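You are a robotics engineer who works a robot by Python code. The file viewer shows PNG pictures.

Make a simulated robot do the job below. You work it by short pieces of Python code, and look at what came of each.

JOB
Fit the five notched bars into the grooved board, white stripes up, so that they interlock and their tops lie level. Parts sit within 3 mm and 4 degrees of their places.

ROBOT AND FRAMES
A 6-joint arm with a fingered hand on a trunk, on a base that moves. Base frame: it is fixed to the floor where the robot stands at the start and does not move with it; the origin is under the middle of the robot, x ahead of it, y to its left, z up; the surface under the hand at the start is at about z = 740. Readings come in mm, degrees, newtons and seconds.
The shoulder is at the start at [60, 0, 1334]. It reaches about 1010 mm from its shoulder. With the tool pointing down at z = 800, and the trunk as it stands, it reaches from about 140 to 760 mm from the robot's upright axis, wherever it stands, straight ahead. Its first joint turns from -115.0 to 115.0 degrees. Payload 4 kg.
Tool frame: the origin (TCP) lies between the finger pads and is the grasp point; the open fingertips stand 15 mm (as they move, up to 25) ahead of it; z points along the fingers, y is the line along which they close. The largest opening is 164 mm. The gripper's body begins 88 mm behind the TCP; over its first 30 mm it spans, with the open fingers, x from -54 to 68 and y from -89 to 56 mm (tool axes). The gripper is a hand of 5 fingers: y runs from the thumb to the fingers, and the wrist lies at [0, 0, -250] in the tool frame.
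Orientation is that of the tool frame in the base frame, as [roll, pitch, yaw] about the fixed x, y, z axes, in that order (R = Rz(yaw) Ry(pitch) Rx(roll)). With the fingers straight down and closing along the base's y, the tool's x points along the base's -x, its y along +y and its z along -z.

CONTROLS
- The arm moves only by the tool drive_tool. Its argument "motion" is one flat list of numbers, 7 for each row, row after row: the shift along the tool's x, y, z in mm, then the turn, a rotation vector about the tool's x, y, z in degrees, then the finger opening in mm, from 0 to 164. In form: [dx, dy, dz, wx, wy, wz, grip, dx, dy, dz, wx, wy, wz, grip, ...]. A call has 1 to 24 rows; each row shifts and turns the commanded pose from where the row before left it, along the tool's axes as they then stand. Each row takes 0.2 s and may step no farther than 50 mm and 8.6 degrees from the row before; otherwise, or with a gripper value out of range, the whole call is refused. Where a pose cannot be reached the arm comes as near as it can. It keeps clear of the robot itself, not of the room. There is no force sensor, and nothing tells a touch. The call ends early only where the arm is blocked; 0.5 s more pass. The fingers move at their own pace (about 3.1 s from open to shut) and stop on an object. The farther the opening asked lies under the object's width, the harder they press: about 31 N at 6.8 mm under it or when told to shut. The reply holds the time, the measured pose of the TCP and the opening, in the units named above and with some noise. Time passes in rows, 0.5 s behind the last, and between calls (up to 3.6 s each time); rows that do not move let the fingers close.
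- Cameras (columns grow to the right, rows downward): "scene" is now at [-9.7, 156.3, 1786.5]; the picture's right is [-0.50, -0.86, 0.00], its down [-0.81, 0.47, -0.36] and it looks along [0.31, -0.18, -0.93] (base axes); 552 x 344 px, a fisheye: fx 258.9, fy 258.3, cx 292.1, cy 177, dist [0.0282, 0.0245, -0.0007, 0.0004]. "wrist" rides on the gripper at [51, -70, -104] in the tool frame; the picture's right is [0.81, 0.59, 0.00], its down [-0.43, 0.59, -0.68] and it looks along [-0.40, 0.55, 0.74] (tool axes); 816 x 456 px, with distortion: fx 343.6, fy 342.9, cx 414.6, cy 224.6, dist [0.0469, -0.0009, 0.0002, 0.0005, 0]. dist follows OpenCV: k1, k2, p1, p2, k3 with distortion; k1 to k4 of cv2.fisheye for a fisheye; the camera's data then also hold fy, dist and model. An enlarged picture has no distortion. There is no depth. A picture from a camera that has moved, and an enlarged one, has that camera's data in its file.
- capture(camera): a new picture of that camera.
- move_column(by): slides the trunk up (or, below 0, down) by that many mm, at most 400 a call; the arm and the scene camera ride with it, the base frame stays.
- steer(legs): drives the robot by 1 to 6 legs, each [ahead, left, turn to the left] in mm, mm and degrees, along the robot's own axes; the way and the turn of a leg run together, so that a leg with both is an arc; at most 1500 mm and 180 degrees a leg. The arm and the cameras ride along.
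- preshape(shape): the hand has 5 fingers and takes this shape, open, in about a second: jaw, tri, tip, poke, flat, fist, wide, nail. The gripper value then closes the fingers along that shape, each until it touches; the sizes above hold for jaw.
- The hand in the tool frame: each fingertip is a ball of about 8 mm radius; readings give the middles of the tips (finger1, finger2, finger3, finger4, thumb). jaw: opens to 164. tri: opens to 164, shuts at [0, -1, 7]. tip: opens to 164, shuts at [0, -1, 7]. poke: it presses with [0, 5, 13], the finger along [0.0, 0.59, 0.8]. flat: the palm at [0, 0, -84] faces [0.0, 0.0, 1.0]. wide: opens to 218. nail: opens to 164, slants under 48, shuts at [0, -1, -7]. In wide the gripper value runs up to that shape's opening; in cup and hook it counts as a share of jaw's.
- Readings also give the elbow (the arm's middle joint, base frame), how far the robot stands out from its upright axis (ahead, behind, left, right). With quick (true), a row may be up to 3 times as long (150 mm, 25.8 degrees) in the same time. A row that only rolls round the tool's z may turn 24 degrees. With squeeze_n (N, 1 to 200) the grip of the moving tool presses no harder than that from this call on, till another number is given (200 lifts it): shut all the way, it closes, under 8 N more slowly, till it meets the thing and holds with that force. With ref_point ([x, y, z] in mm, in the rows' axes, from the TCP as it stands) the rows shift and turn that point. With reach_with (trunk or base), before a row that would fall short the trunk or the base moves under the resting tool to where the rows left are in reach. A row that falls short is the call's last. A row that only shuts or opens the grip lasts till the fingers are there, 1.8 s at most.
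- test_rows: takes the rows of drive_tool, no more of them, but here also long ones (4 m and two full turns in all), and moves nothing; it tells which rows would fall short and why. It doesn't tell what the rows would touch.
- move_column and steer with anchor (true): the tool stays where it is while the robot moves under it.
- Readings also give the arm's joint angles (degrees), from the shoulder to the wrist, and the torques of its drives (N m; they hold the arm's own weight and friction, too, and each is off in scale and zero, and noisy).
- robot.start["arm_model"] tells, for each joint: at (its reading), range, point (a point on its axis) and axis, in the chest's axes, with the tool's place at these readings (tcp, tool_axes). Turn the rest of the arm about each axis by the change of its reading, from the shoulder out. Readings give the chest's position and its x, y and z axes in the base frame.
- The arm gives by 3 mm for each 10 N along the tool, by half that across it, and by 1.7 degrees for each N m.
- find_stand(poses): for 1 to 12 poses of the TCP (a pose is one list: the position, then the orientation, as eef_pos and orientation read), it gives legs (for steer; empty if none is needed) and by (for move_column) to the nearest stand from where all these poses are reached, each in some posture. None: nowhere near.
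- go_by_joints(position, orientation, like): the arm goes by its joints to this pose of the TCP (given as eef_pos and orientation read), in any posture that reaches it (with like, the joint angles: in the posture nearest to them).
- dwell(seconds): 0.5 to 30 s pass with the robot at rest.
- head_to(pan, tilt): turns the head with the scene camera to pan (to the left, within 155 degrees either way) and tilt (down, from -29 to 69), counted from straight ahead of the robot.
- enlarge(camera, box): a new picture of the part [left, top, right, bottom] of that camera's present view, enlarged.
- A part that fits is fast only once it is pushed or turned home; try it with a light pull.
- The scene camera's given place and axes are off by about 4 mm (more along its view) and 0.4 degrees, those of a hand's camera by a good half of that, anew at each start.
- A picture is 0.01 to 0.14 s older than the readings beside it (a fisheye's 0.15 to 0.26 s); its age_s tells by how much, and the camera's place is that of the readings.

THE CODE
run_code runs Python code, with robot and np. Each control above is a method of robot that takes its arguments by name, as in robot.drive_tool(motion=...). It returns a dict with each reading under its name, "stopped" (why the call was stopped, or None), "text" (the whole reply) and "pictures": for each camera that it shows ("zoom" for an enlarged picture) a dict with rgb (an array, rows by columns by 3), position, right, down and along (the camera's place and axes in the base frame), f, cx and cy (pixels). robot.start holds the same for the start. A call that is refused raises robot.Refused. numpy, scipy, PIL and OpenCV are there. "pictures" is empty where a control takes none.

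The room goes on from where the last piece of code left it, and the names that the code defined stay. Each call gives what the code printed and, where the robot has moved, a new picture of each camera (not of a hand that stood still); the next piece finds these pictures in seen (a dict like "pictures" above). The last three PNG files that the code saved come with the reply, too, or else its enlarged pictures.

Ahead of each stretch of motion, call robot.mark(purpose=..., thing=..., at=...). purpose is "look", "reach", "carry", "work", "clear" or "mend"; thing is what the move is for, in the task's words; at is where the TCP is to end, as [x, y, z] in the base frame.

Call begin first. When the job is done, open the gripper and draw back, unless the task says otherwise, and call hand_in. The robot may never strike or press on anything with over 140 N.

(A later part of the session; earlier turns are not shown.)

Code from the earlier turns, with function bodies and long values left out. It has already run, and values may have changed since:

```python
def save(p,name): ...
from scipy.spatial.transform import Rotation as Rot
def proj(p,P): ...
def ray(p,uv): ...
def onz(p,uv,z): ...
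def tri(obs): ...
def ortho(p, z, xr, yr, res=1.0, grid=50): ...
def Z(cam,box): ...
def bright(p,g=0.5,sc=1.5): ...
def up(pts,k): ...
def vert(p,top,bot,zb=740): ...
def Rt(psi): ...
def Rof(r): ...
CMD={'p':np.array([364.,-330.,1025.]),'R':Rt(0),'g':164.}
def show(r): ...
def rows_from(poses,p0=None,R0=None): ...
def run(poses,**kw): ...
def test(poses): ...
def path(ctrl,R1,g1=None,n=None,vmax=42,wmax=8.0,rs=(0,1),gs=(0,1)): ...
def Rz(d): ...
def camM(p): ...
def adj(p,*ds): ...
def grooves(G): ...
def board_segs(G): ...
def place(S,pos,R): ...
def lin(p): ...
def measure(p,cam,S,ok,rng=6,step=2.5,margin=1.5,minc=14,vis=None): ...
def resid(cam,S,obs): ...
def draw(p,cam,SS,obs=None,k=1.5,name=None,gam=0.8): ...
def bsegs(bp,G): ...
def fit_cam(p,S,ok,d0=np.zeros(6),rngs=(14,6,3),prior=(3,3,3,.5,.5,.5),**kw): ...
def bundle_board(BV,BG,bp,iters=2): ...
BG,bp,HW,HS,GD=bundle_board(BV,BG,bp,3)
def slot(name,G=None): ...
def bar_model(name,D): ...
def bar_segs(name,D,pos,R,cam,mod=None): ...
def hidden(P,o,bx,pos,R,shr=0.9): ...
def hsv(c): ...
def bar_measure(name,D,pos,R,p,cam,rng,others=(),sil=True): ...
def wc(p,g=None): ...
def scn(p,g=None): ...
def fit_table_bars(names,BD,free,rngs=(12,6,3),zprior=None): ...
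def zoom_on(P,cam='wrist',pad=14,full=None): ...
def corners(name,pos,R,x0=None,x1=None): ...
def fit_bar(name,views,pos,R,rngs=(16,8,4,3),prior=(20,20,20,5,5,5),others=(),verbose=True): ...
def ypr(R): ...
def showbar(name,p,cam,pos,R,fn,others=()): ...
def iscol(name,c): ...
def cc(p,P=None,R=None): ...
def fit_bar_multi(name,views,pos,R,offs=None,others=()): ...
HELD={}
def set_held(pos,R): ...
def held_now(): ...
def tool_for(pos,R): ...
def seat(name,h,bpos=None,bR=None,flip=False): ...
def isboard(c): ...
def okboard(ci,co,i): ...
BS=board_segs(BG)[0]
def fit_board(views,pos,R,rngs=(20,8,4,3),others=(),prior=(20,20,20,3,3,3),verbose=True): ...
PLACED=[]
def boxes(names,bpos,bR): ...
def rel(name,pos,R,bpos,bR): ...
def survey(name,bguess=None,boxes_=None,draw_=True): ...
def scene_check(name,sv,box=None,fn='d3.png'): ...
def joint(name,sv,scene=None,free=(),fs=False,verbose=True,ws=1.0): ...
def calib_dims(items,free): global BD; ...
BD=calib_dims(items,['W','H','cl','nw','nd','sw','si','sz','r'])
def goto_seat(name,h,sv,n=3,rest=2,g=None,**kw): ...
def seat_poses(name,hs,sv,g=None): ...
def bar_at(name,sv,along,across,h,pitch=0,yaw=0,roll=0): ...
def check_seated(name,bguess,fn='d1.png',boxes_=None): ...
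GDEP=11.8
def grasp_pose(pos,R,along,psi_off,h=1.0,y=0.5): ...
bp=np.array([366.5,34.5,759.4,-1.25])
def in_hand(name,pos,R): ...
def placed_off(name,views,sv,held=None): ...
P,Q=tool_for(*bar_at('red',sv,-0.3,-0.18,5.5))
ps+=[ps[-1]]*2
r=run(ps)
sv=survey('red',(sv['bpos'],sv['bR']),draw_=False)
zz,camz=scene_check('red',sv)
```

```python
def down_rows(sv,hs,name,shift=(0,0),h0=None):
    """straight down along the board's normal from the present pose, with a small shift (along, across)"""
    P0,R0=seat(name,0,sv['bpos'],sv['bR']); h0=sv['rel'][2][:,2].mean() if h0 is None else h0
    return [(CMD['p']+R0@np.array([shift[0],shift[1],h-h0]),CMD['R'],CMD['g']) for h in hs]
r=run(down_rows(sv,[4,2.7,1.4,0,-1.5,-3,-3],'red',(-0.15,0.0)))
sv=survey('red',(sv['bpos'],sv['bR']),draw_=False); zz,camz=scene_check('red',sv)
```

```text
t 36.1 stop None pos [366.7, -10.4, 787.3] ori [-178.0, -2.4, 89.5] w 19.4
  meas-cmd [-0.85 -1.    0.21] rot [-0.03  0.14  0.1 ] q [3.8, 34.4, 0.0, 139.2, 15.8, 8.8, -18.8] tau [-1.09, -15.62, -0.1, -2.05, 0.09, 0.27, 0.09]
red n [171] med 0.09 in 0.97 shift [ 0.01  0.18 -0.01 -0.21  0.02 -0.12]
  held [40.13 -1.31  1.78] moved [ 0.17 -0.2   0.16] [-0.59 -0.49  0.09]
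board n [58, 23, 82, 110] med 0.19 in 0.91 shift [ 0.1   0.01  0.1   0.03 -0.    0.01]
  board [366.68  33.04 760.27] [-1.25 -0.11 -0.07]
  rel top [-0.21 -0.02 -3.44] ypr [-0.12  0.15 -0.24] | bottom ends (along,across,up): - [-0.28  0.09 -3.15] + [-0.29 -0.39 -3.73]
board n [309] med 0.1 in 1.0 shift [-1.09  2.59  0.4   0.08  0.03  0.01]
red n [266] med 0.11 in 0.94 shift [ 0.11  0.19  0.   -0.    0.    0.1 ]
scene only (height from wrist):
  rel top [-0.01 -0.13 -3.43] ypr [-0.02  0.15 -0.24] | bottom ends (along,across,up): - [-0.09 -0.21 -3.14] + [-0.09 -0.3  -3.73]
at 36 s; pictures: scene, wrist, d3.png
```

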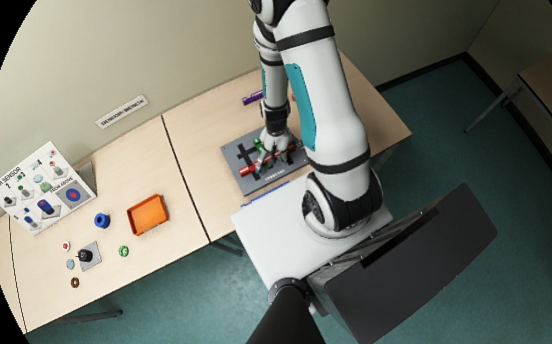

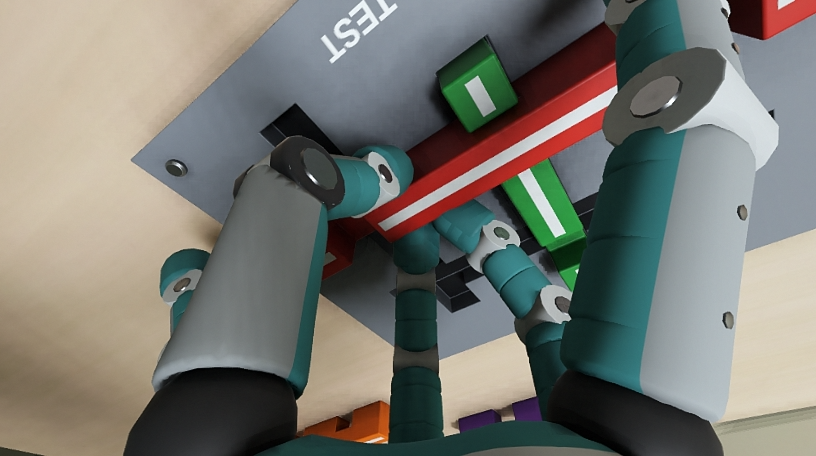

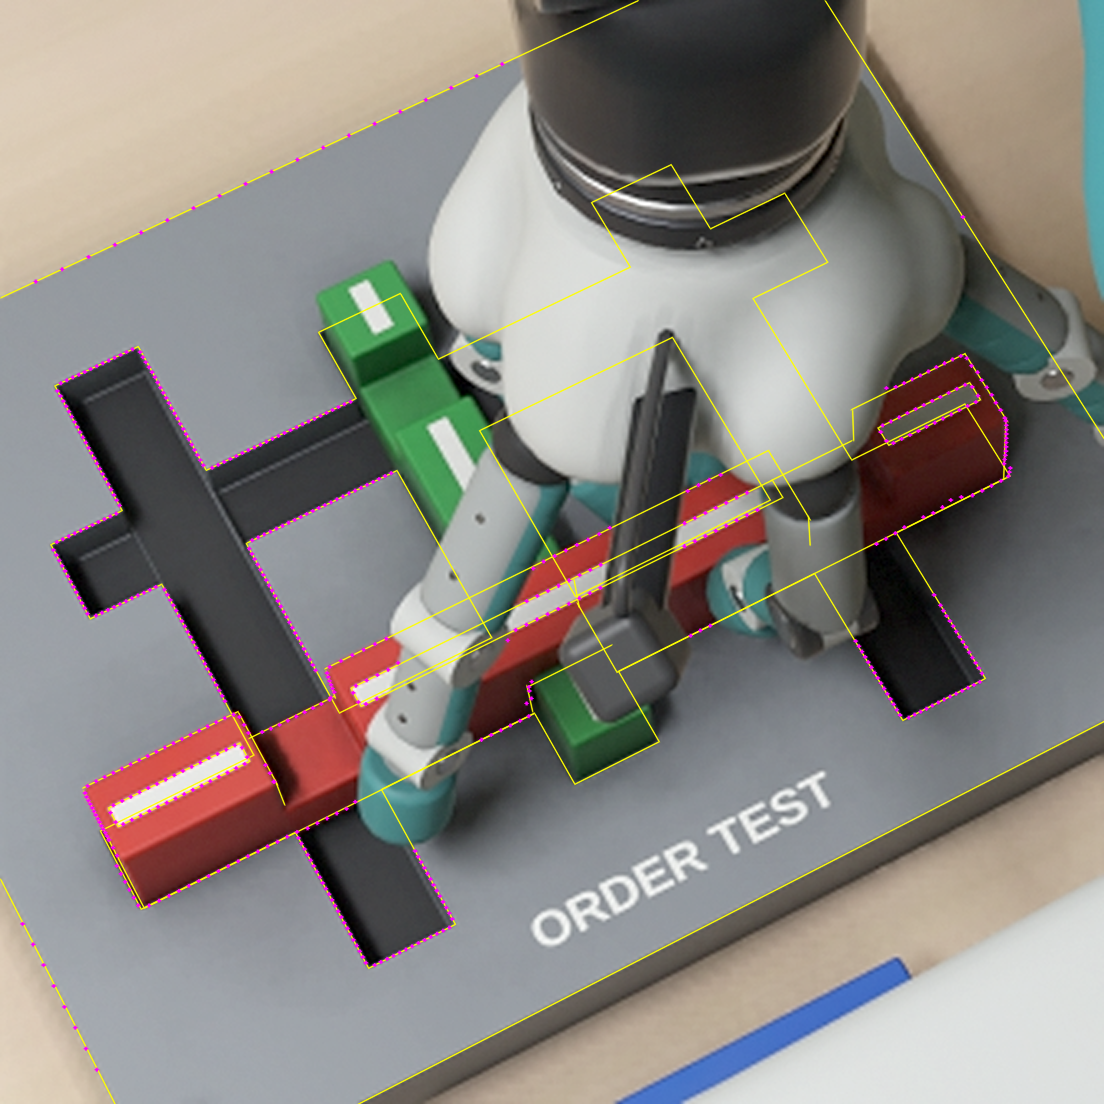

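```python
r=run(down_rows(sv,[-5.5,-8,-10,-11.3],'red'))
robot.mark(purpose='clear',thing='red notched bar',at=[float(v) for v in CMD['p']+[0,0,40]])
r=run([(CMD['p'],CMD['R'],34)]); print(r['fingertips'])
PLACED.append('red')
BW=check_seated('red',(sv['bpos'],sv['bR']))
```

```text
t 37.2 stop None pos [366.3, -9.2, 779.7] ori [-178.0, -2.5, 89.4] w 19.3
  meas-cmd [-1.27  0.21  0.47] rot [ 0.07  0.14 -0.  ] q [3.8, 35.9, 0.0, 138.7, 17.8, 7.8, -20.9] tau [-1.11, -16.54, 0.12, -1.1, 0.29, 0.12, -0.13]
t 38.7 stop None pos [366.7, -9.2, 780.1] ori [-178.0, -2.5, 89.4] w 34.0
  meas-cmd [-0.87  0.21  0.87] rot [ 0.07  0.14 -0.  ] q [3.8, 35.9, 0.0, 138.7, 17.9, 7.9, -21.1] tau [-1.19, -15.93, 0.04, -1.59, 0.21, 0.17, -0.02]
[[109.8, -35.9, -8.6], [14.7, 19.8, 6.4], [-15.1, 20.3, 6.4], [-109.5, -34.5, -6.8], [-0.5, -24.2, 6.9]]
board n [37, 101, 85] med 0.11 in 0.95 shift [ 0.2   0.11  0.12 -0.01  0.09 -0.04]
red n [185] med 0.12 in 0.97 shift [ 0.19  0.05 -0.3  -0.08  0.19 -0.05]
  board [366.53  33.18 759.91] [-1.26 -0.07 -0.12]
  rel top [ -4.5   -4.12 -19.74] ypr [-0.    0.06 -7.05] | bottom ends (along,across,up): - [ -4.53  -7.8  -19.4 ] + [ -4.53  -7.81 -19.63]
at 39 s; pictures: scene, wrist, d1.png
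```

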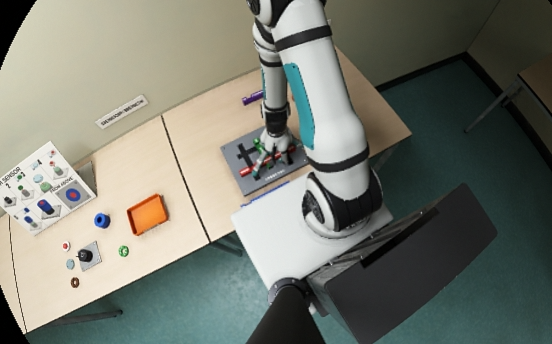

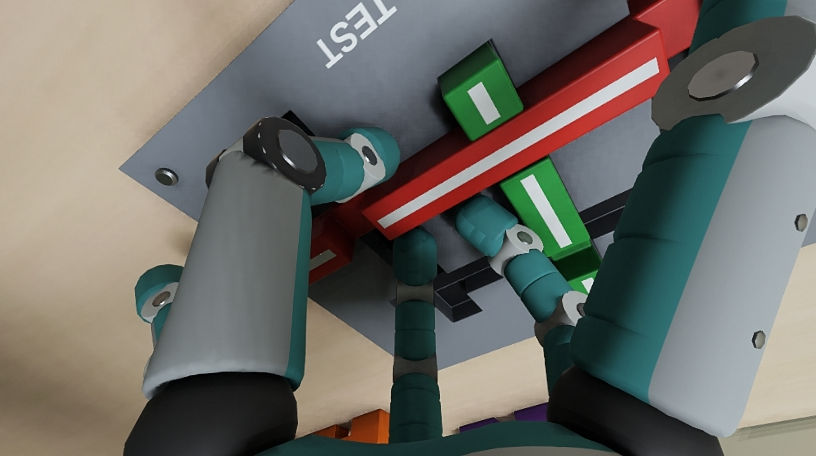

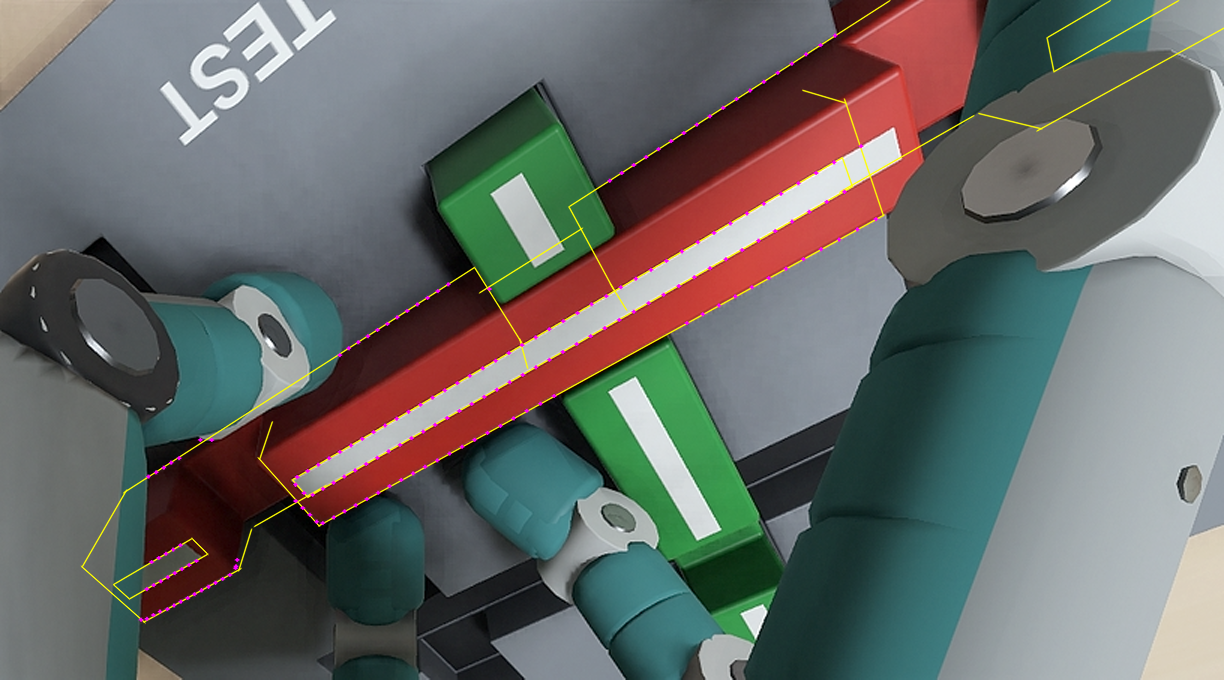

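```python
def boardbox(bpos,bR): return [(np.array([[(BG['xa'],BG['ya'],-20),(BG['xb'],BG['yb'],0.3)]]),bpos,bR)]
def check_seated(name,bguess,fn='d1.png',boxes_=None):
    full=robot.capture(camera='wrist')['pictures']['wrist']
    bpos,bR=bguess; oth=boxes(PLACED,bpos,bR)
    wide=Z('wrist',[100,0,716,400])
    bpos,bR,_=fit_board([(wide,cc(wide))],bpos,bR,rngs=(12,6),others=oth,verbose=False)
    pos,R=seat(name,-GDEP,bpos,bR); zb=zoom_on(corners(name,pos,R),full=full,pad=25)
    zs=[Z('wrist',b) for b in (boxes_ or [[100,0,400,230],[330,140,620,380]])]
    bpos,bR,OB=fit_board([(z,cc(z)) for z in zs+[zb]],bpos,bR,rngs=(8,4,3),others=oth)
    print('  board',bpos,ypr(bR))
    for nm in ([name] if isinstance(name,str) else name):
        o2=boxes([n for n in PLACED if n!=nm],bpos,bR)+boardbox(bpos,bR)
        pos,R=fit_bar(nm,[(zb,cc(zb))],*seat(nm,-GDEP,bpos,bR),rngs=(14,8,4,3),others=o2)
        rel(nm,pos,R,bpos,bR); showbar(nm,zb,cc(zb),pos,R,fn,o2)
    return bpos,bR
BW=check_seated('red',BW)
```

```text
board n [35, 114, 85] med 0.1 in 0.95 shift [ 0.97  0.56  0.04 -0.24  0.39 -0.44]
  board [366.51  33.16 759.87] [-1.26 -0.09 -0.13]
red n [170] med 0.06 in 1.0 shift [-0.51 -0.28 -0.26 -0.12 -0.52 -0.05]
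  rel top [ -0.29   0.51 -12.06] ypr [-0.05  0.1  -0.52] | bottom ends (along,across,up): - [ -0.34   0.33 -11.86] + [ -0.34   0.14 -12.26]
at 39 s; pictures: d1.png
```

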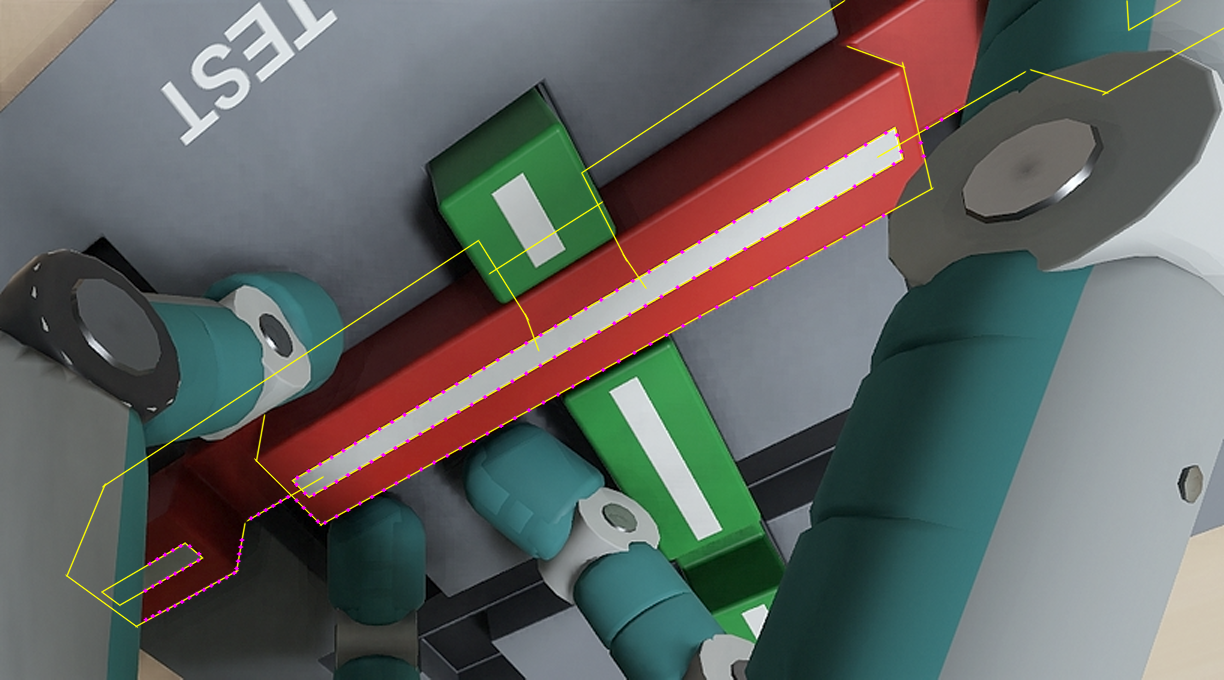

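```python
GDEP=11.9
def approach(name,b,along,psi_off=-180,up1=110,up2=60,hov=40,**kw):
    P,Q=grasp_pose(b[:3],Rz(b[3]),along,psi_off,y=-1.5); print(P,ypr(Q))
    robot.mark(purpose='reach',thing=name+' notched bar',at=[float(v) for v in P])
    H=P+[0,0,hov]
    ps=path([CMD['p']+[0,0,up1],H+[0,0,up2],H],Q,g1=46,rs=(0.1,0.95),gs=(0.12,0.35),wmax=8.4,**kw); ps+=[ps[-1]]
    t=test(ps); print(len(ps),t); assert t.startswith('every row')
    r=run(ps)
    return locate(name,b[:3],Rz(b[3]))
def locate(name,p0,R0):
    z=zoom_on(corners(name,p0,R0),full=robot.capture(camera='wrist')['pictures']['wrist'])
    pos,R=fit_bar_multi(name,[(z,cc(z))],p0,R0,offs=[(0,0,0),(2,2,0),(-2,-2,0),(2,-2,0),(-2,2,0)]); print(pos,ypr(R))
    showbar(name,z,cc(z),pos,R,'d1.png'); return pos,R
pos,R=approach('purple',np.array([661.5,-84.5,770.3,88.7]),17,vmax=38)
```

```text
[663.39 -67.54 771.3 ] [ 88.7   0.  180. ]
13 every row is in reach
fingertips at the last pose, as now bent (base frame): [[629.0, 43.0, 820.0], [683.0, -53.0, 805.0], [682.0, -83.0, 804.0], [625.0, -176.0, 818.0], [638.0, -67.0, 804.0]]
t 41.7 stop None pos [661.7, -66.5, 811.3] ori [-179.9, 0.0, 88.9] w 44.5
  meas-cmd [-1.69  1.04  0.  ] rot [0.  0.1 0.2] q [6.5, 54.0, 0.0, 84.7, 0.1, 41.3, -5.4] tau [-1.52, -25.93, -0.08, -6.05, 0.18, 0.04, 0.05]
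purple n [228] med 0.06 in 0.99 shift [-0.01 -0.01  0.02  0.02 -0.01  0.01]
[662.83 -83.64 770.24] [88.54  0.06 -0.22]
at 42 s; pictures: scene, wrist, d1.png
```

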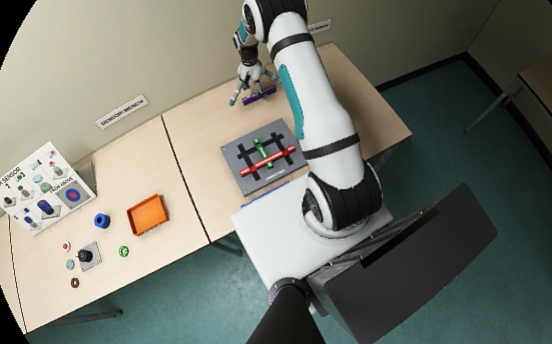

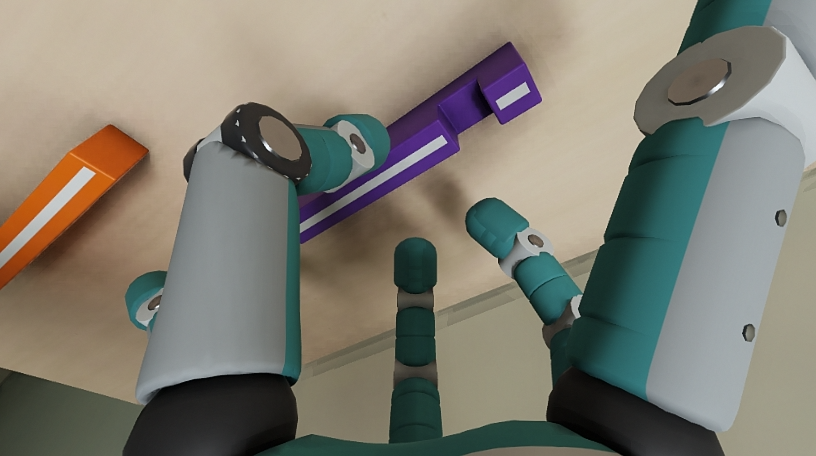

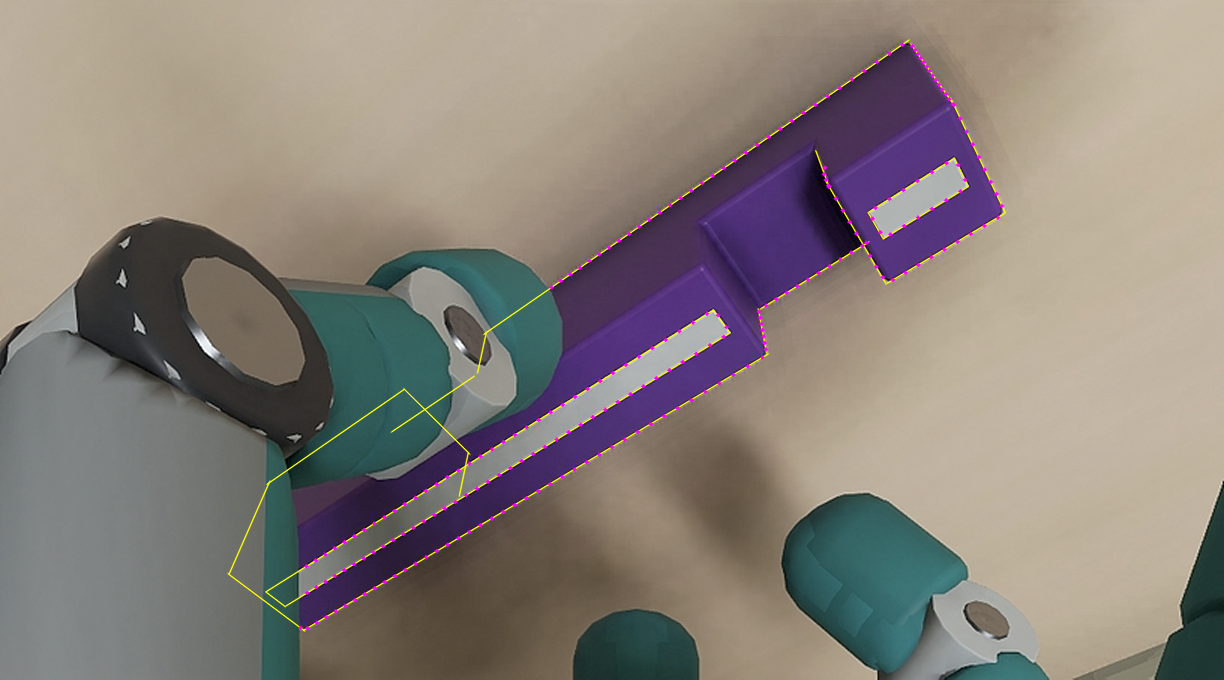

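```python
def scene_placed(fn=None):
    full=robot.capture(camera='scene')['pictures']['scene']
    bpos,bR=bp[:3],Rz(bp[3]); z=zoom_on(np.r_[place(BS[:-4],bpos,bR)[:,0],place(BS[:-4],bpos+[0,0,20],bR)[:,0]],'scene',pad=10,full=full); cam=adj(z,HS)
    b2,R2,OB=fit_board([(z,cam)],bpos,bR,rngs=(10,5,3),others=boxes(PLACED,bpos,bR),prior=(3,3,1,.1,.1,.5))
    SSs=[];Os=[]
    for nm in PLACED:
        o2=boxes([n for n in PLACED if n!=nm],b2,R2)+boardbox(b2,R2)
        P,R=fit_bar(nm,[(z,cam)],*seat(nm,-GDEP,b2,R2),rngs=(5,3),prior=(3,3,.03,.01,.01,1),others=o2); rel(nm,P,R,b2,R2)
        o,SS=bar_measure(nm,BD,P,R,z,cam,3,o2); Os.append(o)
    if fn: draw(z,cam,[],np.concatenate(Os),name=fn,k=2)
scene_placed()
def grip(name,pos,R,along,psi_off=-180,h=0.8):
    P,Q=grasp_pose(pos,R,along,psi_off,h=h,y=-1.5); print(P)
    ps=path([P+[0,0,20],P],Q,g1=36,n=4); ps+=[(P,Q,8)]
    r=run(ps); print(r['fingertips']); return in_hand(name,pos,R)
pos2,R2=grip('purple',pos,R,16.5)
```

```text
board n [559] med 0.11 in 1.0 shift [-1.05  1.16  1.53  0.03 -0.04  0.02]
green n [175] med 0.14 in 0.93 shift [ 0.01 -0.45 -0.    0.    0.   -0.01]
  rel top [  0.02  -0.45 -11.9 ] ypr [-0.01  0.    0.  ] | bottom ends (along,across,up): - [  0.02  -0.44 -11.9 ] + [  0.02  -0.46 -11.9 ]
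red n [277] med 0.11 in 0.98 shift [-0.52 -0.21 -0.    0.   -0.   -0.01]
  rel top [ -0.23   0.52 -11.9 ] ypr [-0.01 -0.   -0.  ] | bottom ends (along,across,up): - [ -0.23   0.54 -11.9 ] + [ -0.23   0.5  -11.9 ]
[664.75 -67.19 771.04]
t 44.1 stop None pos [664.9, -66.7, 770.0] ori [-179.8, 0.0, 88.3] w 29.2
  meas-cmd [ 0.15  0.49 -1.04] rot [ 0.01  0.2  -0.24] q [6.5, 59.3, 0.0, 81.9, 0.0, 38.9, -4.9] tau [-1.45, -26.55, 0.09, -6.42, 0.25, 0.02, -0.02]
[[102.5, -32.8, -2.1], [6.4, 12.8, 2.9], [-6.0, 12.6, 3.6], [-103.3, -32.7, -3.2], [0.0, -16.5, 4.1]]
purple n [193] med 0.09 in 0.97 shift [ 0.03 -0.   -0.04  0.04  0.01  0.03]
[662.65 -81.72 773.5 ] [88.76 -1.39 -0.33] in tool [-14.59  -1.73  -2.46]
at 44 s; pictures: scene, wrist, d1.png
```

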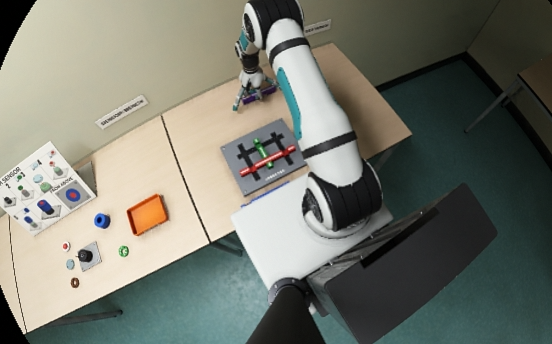

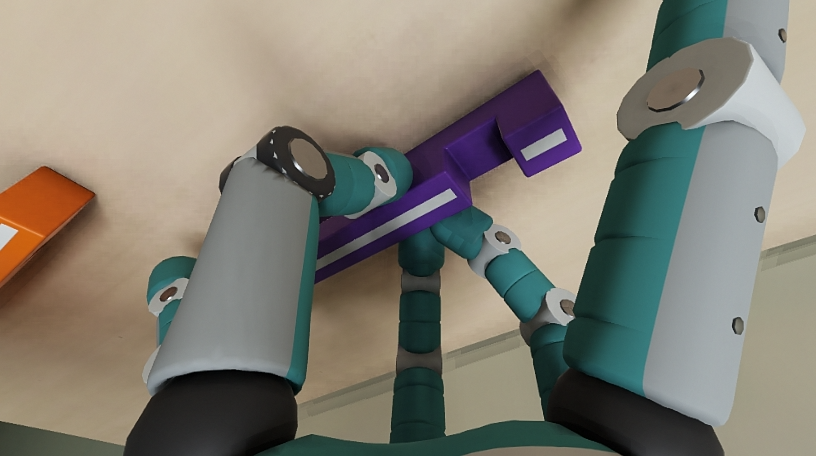

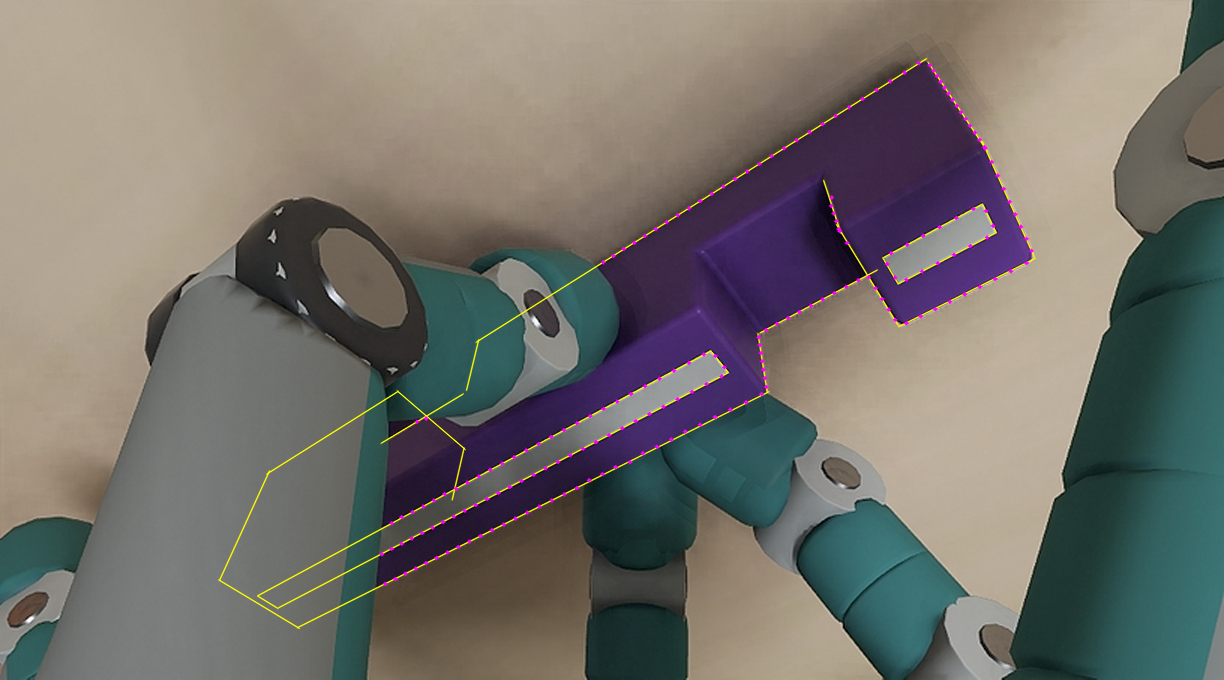

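```python
def carry(name,h=24,up1=130,up2=50,**kw):
    P,Q=tool_for(*seat(name,h)); print(P,ypr(Q))
    robot.mark(purpose='carry',thing=name+' notched bar',at=[float(v) for v in tool_for(*seat(name,-12))[0]])
    ps=path([CMD['p']+[0,0,up1],P+[0,0,up2],P],Q,**kw); ps+=[ps[-1]]*2
    t=test(ps); print(len(ps),t); assert t.startswith('every row')
    r=run(ps); print(r['fingertips']); return r
bp=np.array([366.5,33.6,759.8,-1.25])
r=carry('purple',vmax=34,rs=(0.08,0.95),wmax=8.4)
sv=survey('purple'); zz,camz=scene_check('purple',sv)
```

```text
[403.46 -41.23 811.21] [  -1.47    1.39 -179.68]
18 every row is in reach
fingertips at the last pose, as now bent (base frame): [[506.0, -11.0, 811.0], [409.0, -55.0, 809.0], [396.0, -54.0, 808.0], [301.0, -6.0, 817.0], [403.0, -24.0, 808.0]]
t 48.2 stop None pos [403.2, -41.2, 811.7] ori [-179.7, 1.5, -1.4] w 28.1
  meas-cmd [-0.26  0.03  0.49] rot [-0.02  0.11  0.07] q [7.1, 31.6, 0.0, 134.8, 0.6, 15.2, 83.7] tau [-1.63, -16.74, -0.29, -3.07, 0.08, 0.14, -0.07]
[[88.9, -28.7, 4.9], [5.8, 12.6, 1.8], [-6.4, 11.3, 3.4], [-89.5, -29.7, 4.5], [0.5, -18.4, 4.5]]
purple n [182] med 0.08 in 0.96 shift [ 0.02  0.08  0.11 -0.03  0.04 -0.04]
  held [-15.08  -3.17  -2.22] moved [-0.5  -1.45  0.23] [-0.31  1.01  2.41]
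board n [90, 95, 17, 97] med 0.18 in 1.0 shift [ 0.08 -0.14 -0.    0.    0.07 -0.05]
  board [365.98  33.63 759.92] [-1.39 -0.15 -0.05]
  rel top [ 0.33  1.44 23.55] ypr [-2.26 -0.85 -0.31] | bottom ends (along,across,up): - [ 0.84  4.26 22.42] + [ 0.7  -1.73 24.68]
board n [368] med 0.11 in 0.98 shift [-0.3   1.88  0.85  0.02  0.08  0.14]
purple n [94] med 0.1 in 0.96 shift [ 0.03 -0.1  -0.   -0.    0.    0.2 ]
scene only (height from wrist):
  rel top [ 0.36  1.35 23.55] ypr [-2.06 -0.85 -0.31] | bottom ends (along,across,up): - [ 0.86  3.9  22.42] + [ 0.75 -1.56 24.68]
at 48 s; pictures: scene, wrist, d1.png, d2.png, d3.png
```

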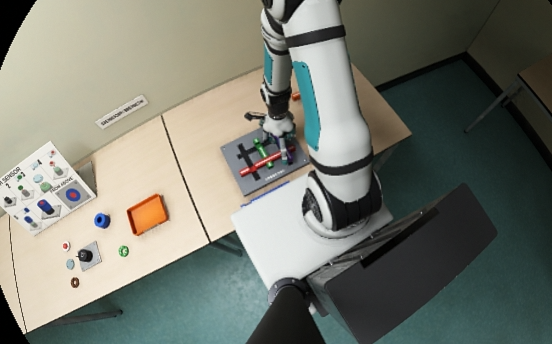

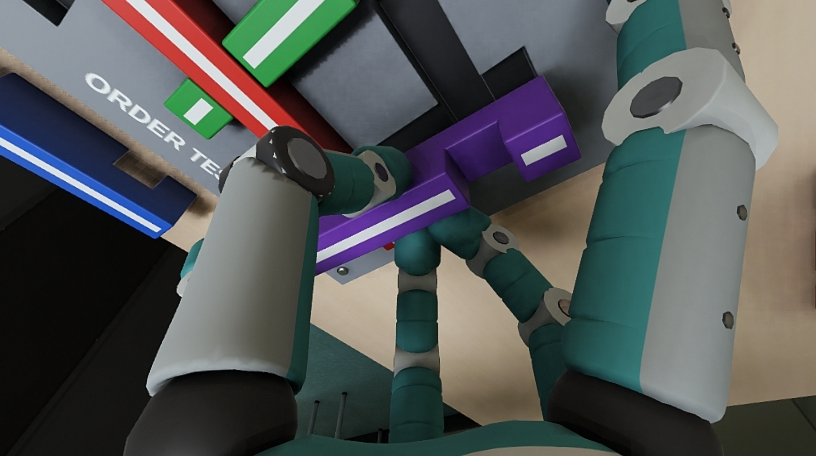

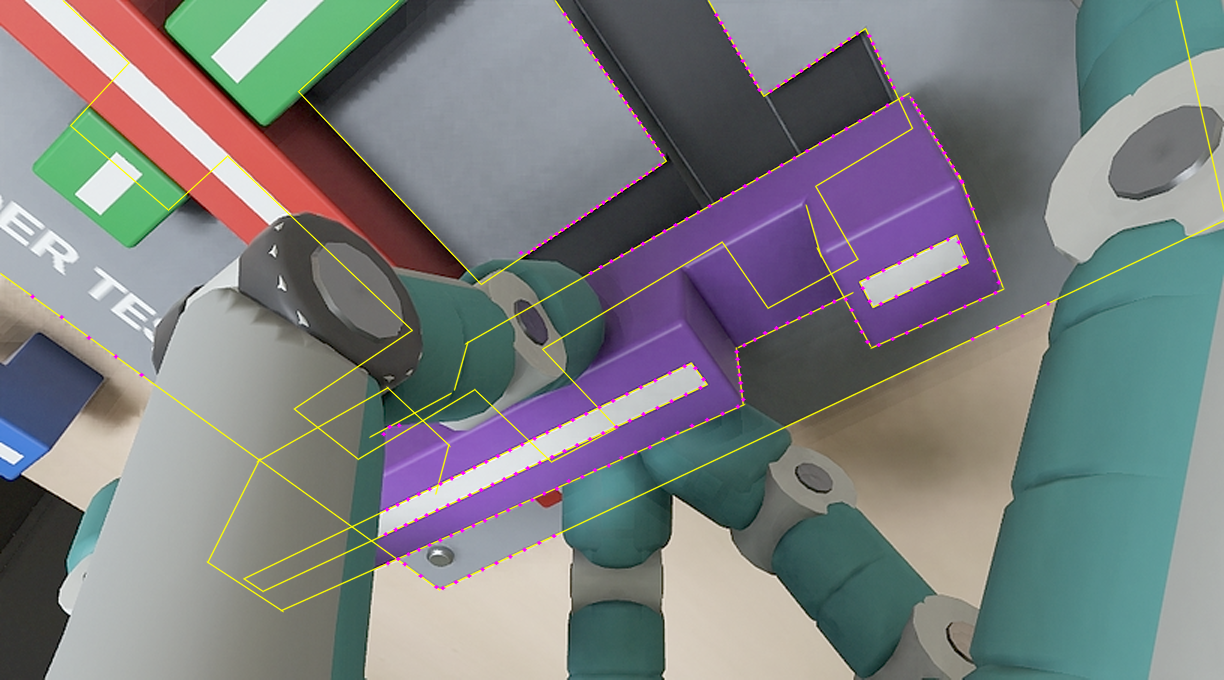

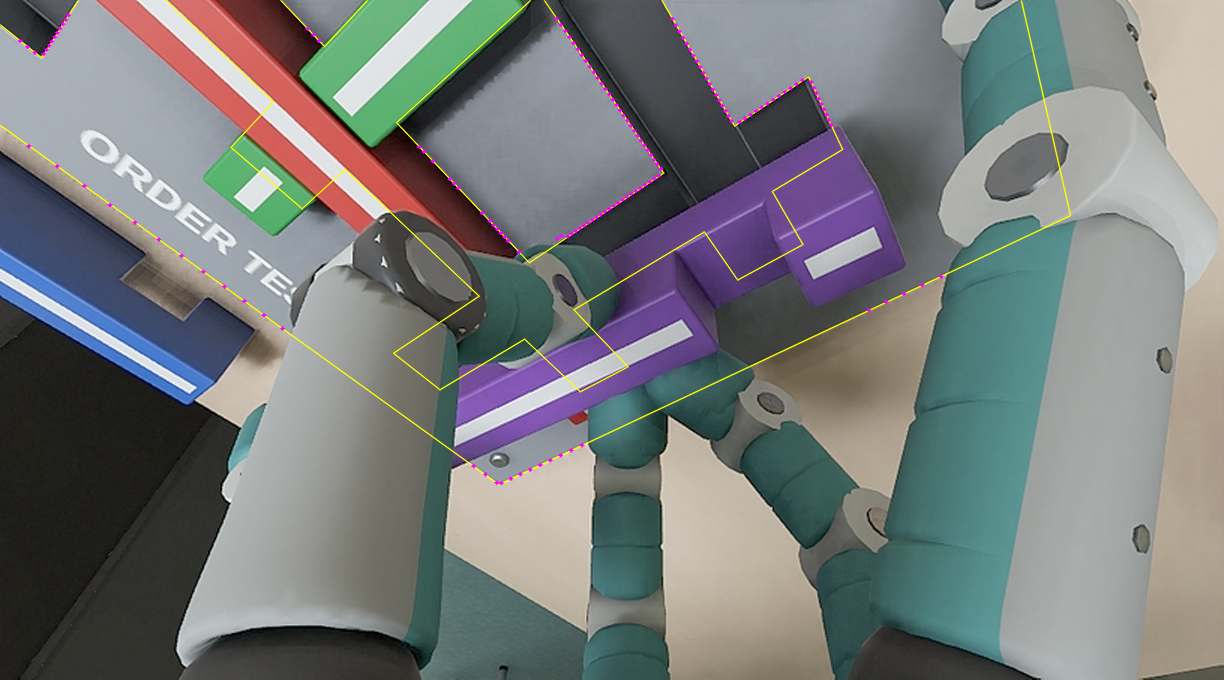

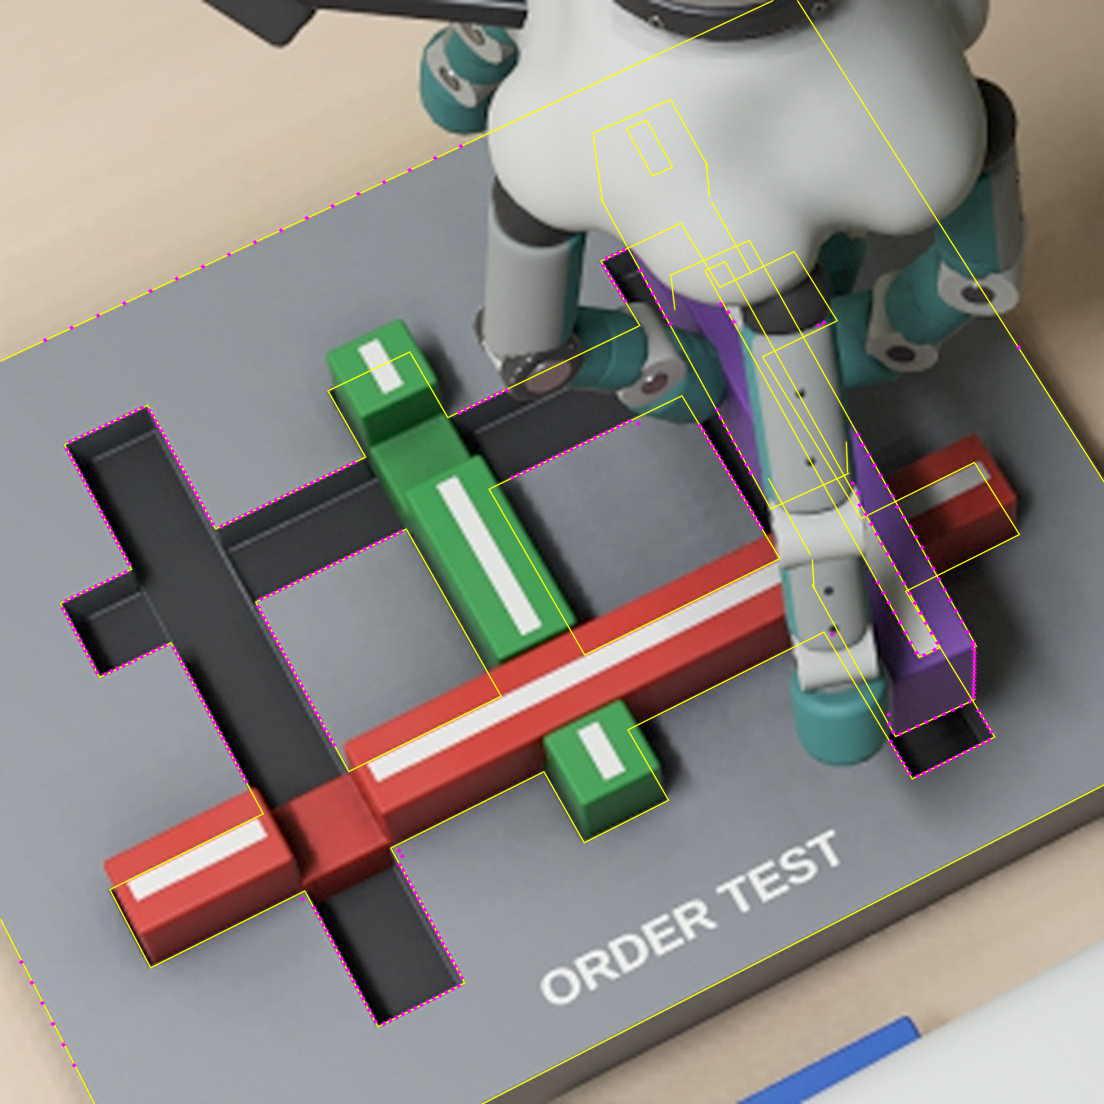

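```python
zbl=Z('wrist',[0,60,215,250])
pb,Rb=fit_bar_multi('blue',[(zbl,cc(zbl))],np.array([251.,100.,770.2]),Rz(88.65),offs=[(0,0,0),(2,2,0),(-2,-2,0),(2,-2,0),(-2,2,0)]); print(pb,ypr(Rb))
showbar('blue',zbl,cc(zbl),pb,Rb,'d2.png')
P,Q=tool_for(*bar_at('purple',sv,-0.26,-0.12,5.5,yaw=-0.08))
ps=path([P],Q,n=6,rs=(0,0.5)); 
# bring the sideways correction in first
for i in range(5): 
    a=min(1,(i+1)/3); ps[i]=(np.r_[CMD['p'][:2]+(P[:2]-CMD['p'][:2])*a,ps[i][0][2]],ps[i][1],ps[i][2])
ps+=[ps[-1]]*2
r=run(ps); print(r['fingertips'])
BX=[[40,0,330,200],[330,0,640,200],[280,180,560,320]]
sv=survey('purple',(sv['bpos'],sv['bR']),boxes_=BX,draw_=False); zz,camz=scene_check('purple',sv)
Pj,Rj,_,_=joint('purple',sv,(zz,camz))
```

```text
blue n [155] med 0.1 in 0.92 shift [-0.16  0.02 -0.13 -0.14 -0.02  0.19]
[251.82 100.02 769.39] [88.73  0.11  0.06]
t 50.3 stop None pos [401.9, -42.0, 793.0] ori [-179.3, 2.6, 0.6] w 28.1
  meas-cmd [-1.06  0.21  0.08] rot [ 0.03  0.37 -0.13] q [7.4, 35.1, 0.0, 133.3, 1.2, 14.1, 80.7] tau [-1.48, -17.72, -0.26, -2.74, 0.17, 0.18, 0.01]
[[88.9, -28.7, 4.9], [7.2, 12.2, 1.9], [-6.4, 11.3, 3.4], [-89.5, -29.7, 4.5], [0.5, -18.4, 4.5]]
purple n [183] med 0.09 in 0.97 shift [ 0.01  0.07  0.09 -0.01  0.06 -0.05]
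  held [-14.99  -3.16  -2.24] moved [ 0.1   0.02 -0.02] [ 0.05 -0.24 -0.25]
board n [20, 92, 27, 99] med 0.26 in 0.98 shift [ 0.03 -0.2   0.03  0.02  0.06  0.01]
  board [365.69  33.98 759.69] [-1.22 -0.09 -0.01]
  rel top [-0.1  -0.52  5.81] ypr [0.01 0.18 0.01] | bottom ends (along,across,up): - [-0.2  -0.52  6.05] + [-0.2  -0.5   5.58]
board n [343] med 0.11 in 0.99 shift [ 0.02  1.62  1.05  0.01  0.02 -0.02]
purple n [96] med 0.15 in 0.9 shift [ 0.03 -0.08 -0.    0.   -0.    0.09]
scene only (height from wrist):
  rel top [-0.07 -0.6   5.81] ypr [0.1  0.18 0.02] | bottom ends (along,across,up): - [-0.16 -0.72  6.05] + [-0.16 -0.46  5.58]
[(43, 0.09), (101, 0.21), (96, 0.12), (27, 0.13), (99, 0.11), (120, 0.22), (183, 0.14), (379, 0.12), (96, 0.17)] cam [ 0.14 -0.1   0.06 -0.03 -0.04 -0.01] f% 0.0 {}
  rel top [-0.08 -0.6   5.73] ypr [ 0.03  0.16 -0.02] | bottom ends (along,across,up): - [-0.16 -0.64  5.94] + [-0.16 -0.57  5.52]
at 50 s; pictures: scene, wrist, d2.png, d3.png
```

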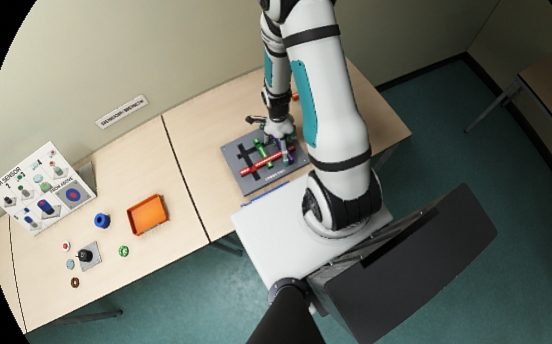

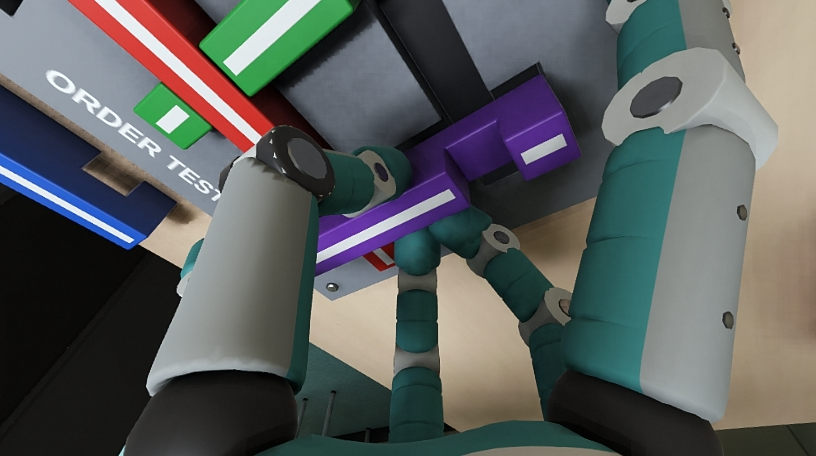

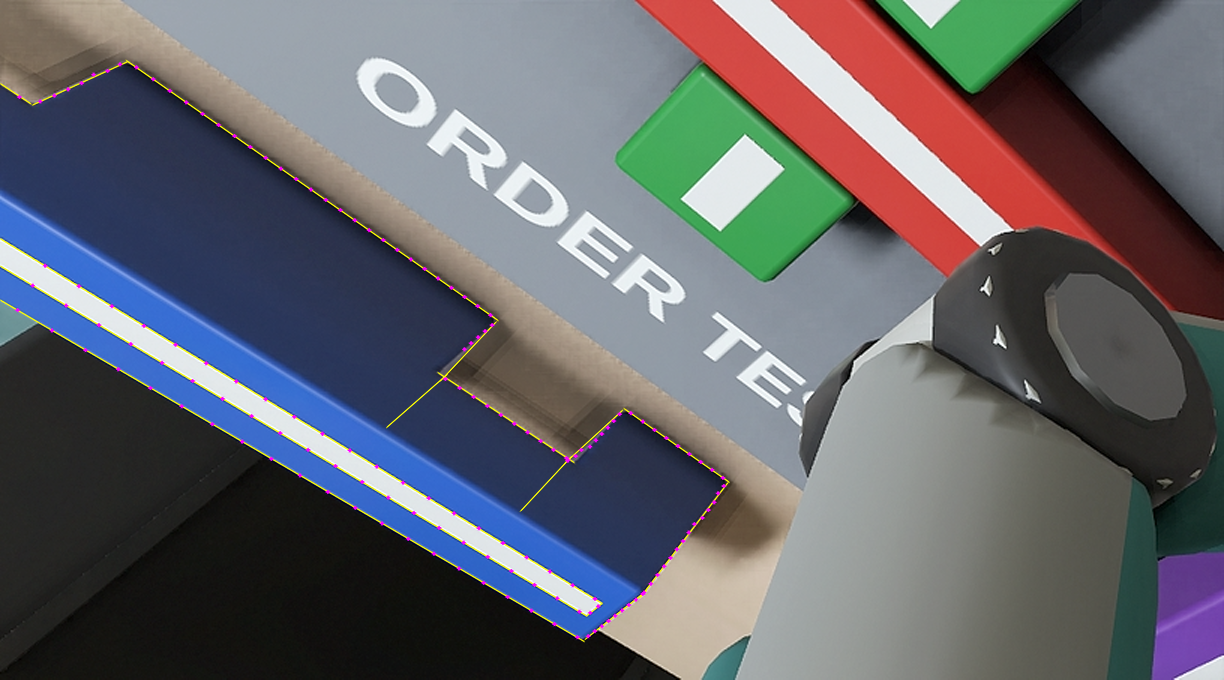

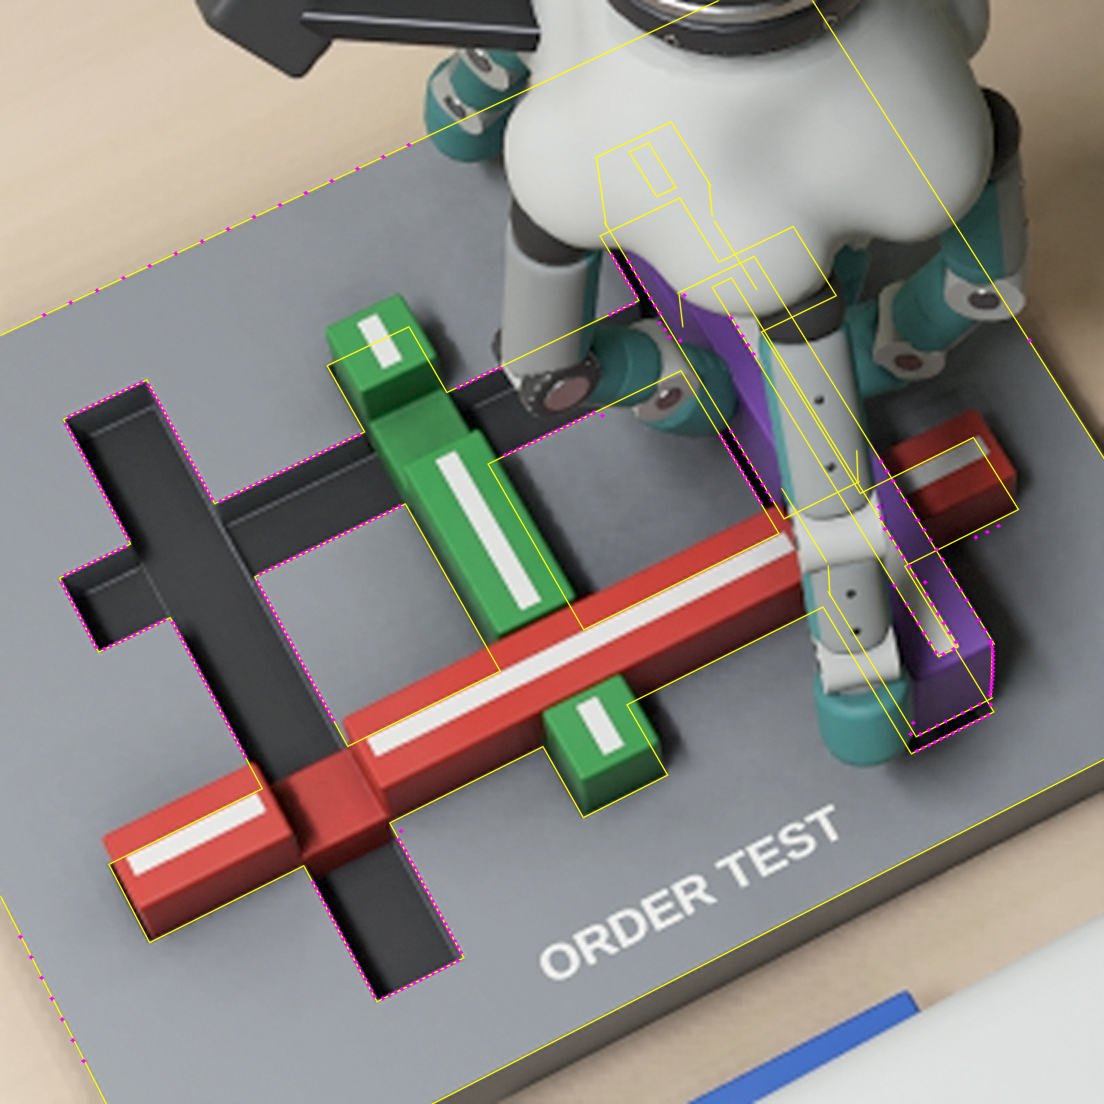

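```python
r=run(down_rows(sv,[5,3.7,2.4,1,-0.5,-2,-3.5,-3.5],'purple',(-0.05,0.48)))
def survey(name,bguess=None,boxes_=None,draw_=True):
    full=robot.capture(camera='wrist')['pictures']['wrist']
    pos,R=held_now()
    zb=zoom_on(corners(name,pos,R),full=full,pad=25)
    zs=[Z('wrist',b) for b in (boxes_ or [[130,0,400,230],[340,0,640,170],[330,140,620,340]])]
    bpos,bR=bguess or (bp[:3],Rz(bp[3])); o2=boxes(PLACED,bpos,bR)+boardbox(bpos,bR)
    pos,R=fit_bar_multi(name,[(zb,cc(zb))],pos,R,offs=[(0,0,0),(0,-2,1),(0,2,-1)],others=o2)
    old=dict(HELD); set_held(pos,R); print('  held',HELD['p'],'moved',HELD['p']-old['p'],Rot.from_matrix(HELD['R']@old['R'].T).as_rotvec(degrees=True))
    oth=[(bar_model(name,BD)[2],pos,R)]+boxes(PLACED,bpos,bR)
    wide=Z('wrist',[50,0,766,400])
    bpos,bR,_=fit_board([(wide,cc(wide))],bpos,bR,rngs=(10,6),others=oth,verbose=False,prior=(2,2,2,.3,.3,.5))
    bpos,bR,OB=fit_board([(z,cc(z)) for z in zs+[zb,wide]],bpos,bR,rngs=(6,4,3),others=oth)
    print('  board',bpos,ypr(bR)); out=rel(name,pos,R,bpos,bR)
    if draw_:
        obs,SS=bar_measure(name,BD,pos,R,zb,cc(zb),3,o2); draw(zb,cc(zb),SS,np.r_[obs,OB[-2]],name='d1.png',gam=0.7)
    return dict(pos=pos,R=R,bpos=bpos,bR=bR,zs=zs,zb=zb,full=full,cmd=dict(CMD),rel=out)
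sv=survey('purple',(sv['bpos'],sv['bR']),boxes_=BX,draw_=False); zz,camz=scene_check('purple',sv)
```

```text
t 52.4 stop None pos [403.2, -41.7, 784.3] ori [-179.3, 2.6, 0.6] w 28.1
  meas-cmd [0.27 0.03 0.69] rot [ 0.03  0.37 -0.13] q [7.3, 36.7, 0.0, 132.7, 1.3, 13.1, 80.8] tau [-0.97, -17.89, -0.07, -2.05, 0.28, 0.12, -0.07]
purple n [150] med 0.1 in 0.99 shift [ 0.01  0.03  0.05 -0.02  0.06 -0.04]
  held [-14.85  -3.13  -2.21] moved [0.13 0.03 0.04] [-0.02 -0.28 -0.24]
board n [12, 66, 32, 74, 92] med 0.2 in 0.96 shift [ 0.05 -0.33 -0.07  0.04  0.08 -0.05]
  board [365.31  33.65 759.3 ] [-1.29 -0.06 -0.02]
  rel top [ 0.42  0.3  -3.16] ypr [0.31 0.43 0.01] | bottom ends (along,across,up): - [ 0.2  -0.11 -2.59] + [ 0.2   0.71 -3.73]
board n [294] med 0.1 in 0.98 shift [ 0.62  1.9   0.87  0.02 -0.01  0.06]
purple n [88] med 0.16 in 0.88 shift [-0.4  -0.15  0.    0.    0.   -0.01]
scene only (height from wrist):
  rel top [ 0.03  0.14 -3.16] ypr [0.3  0.43 0.01] | bottom ends (along,across,up): - [-0.2  -0.26 -2.58] + [-0.2   0.55 -3.73]
at 52 s; pictures: scene, wrist, d3.png
```

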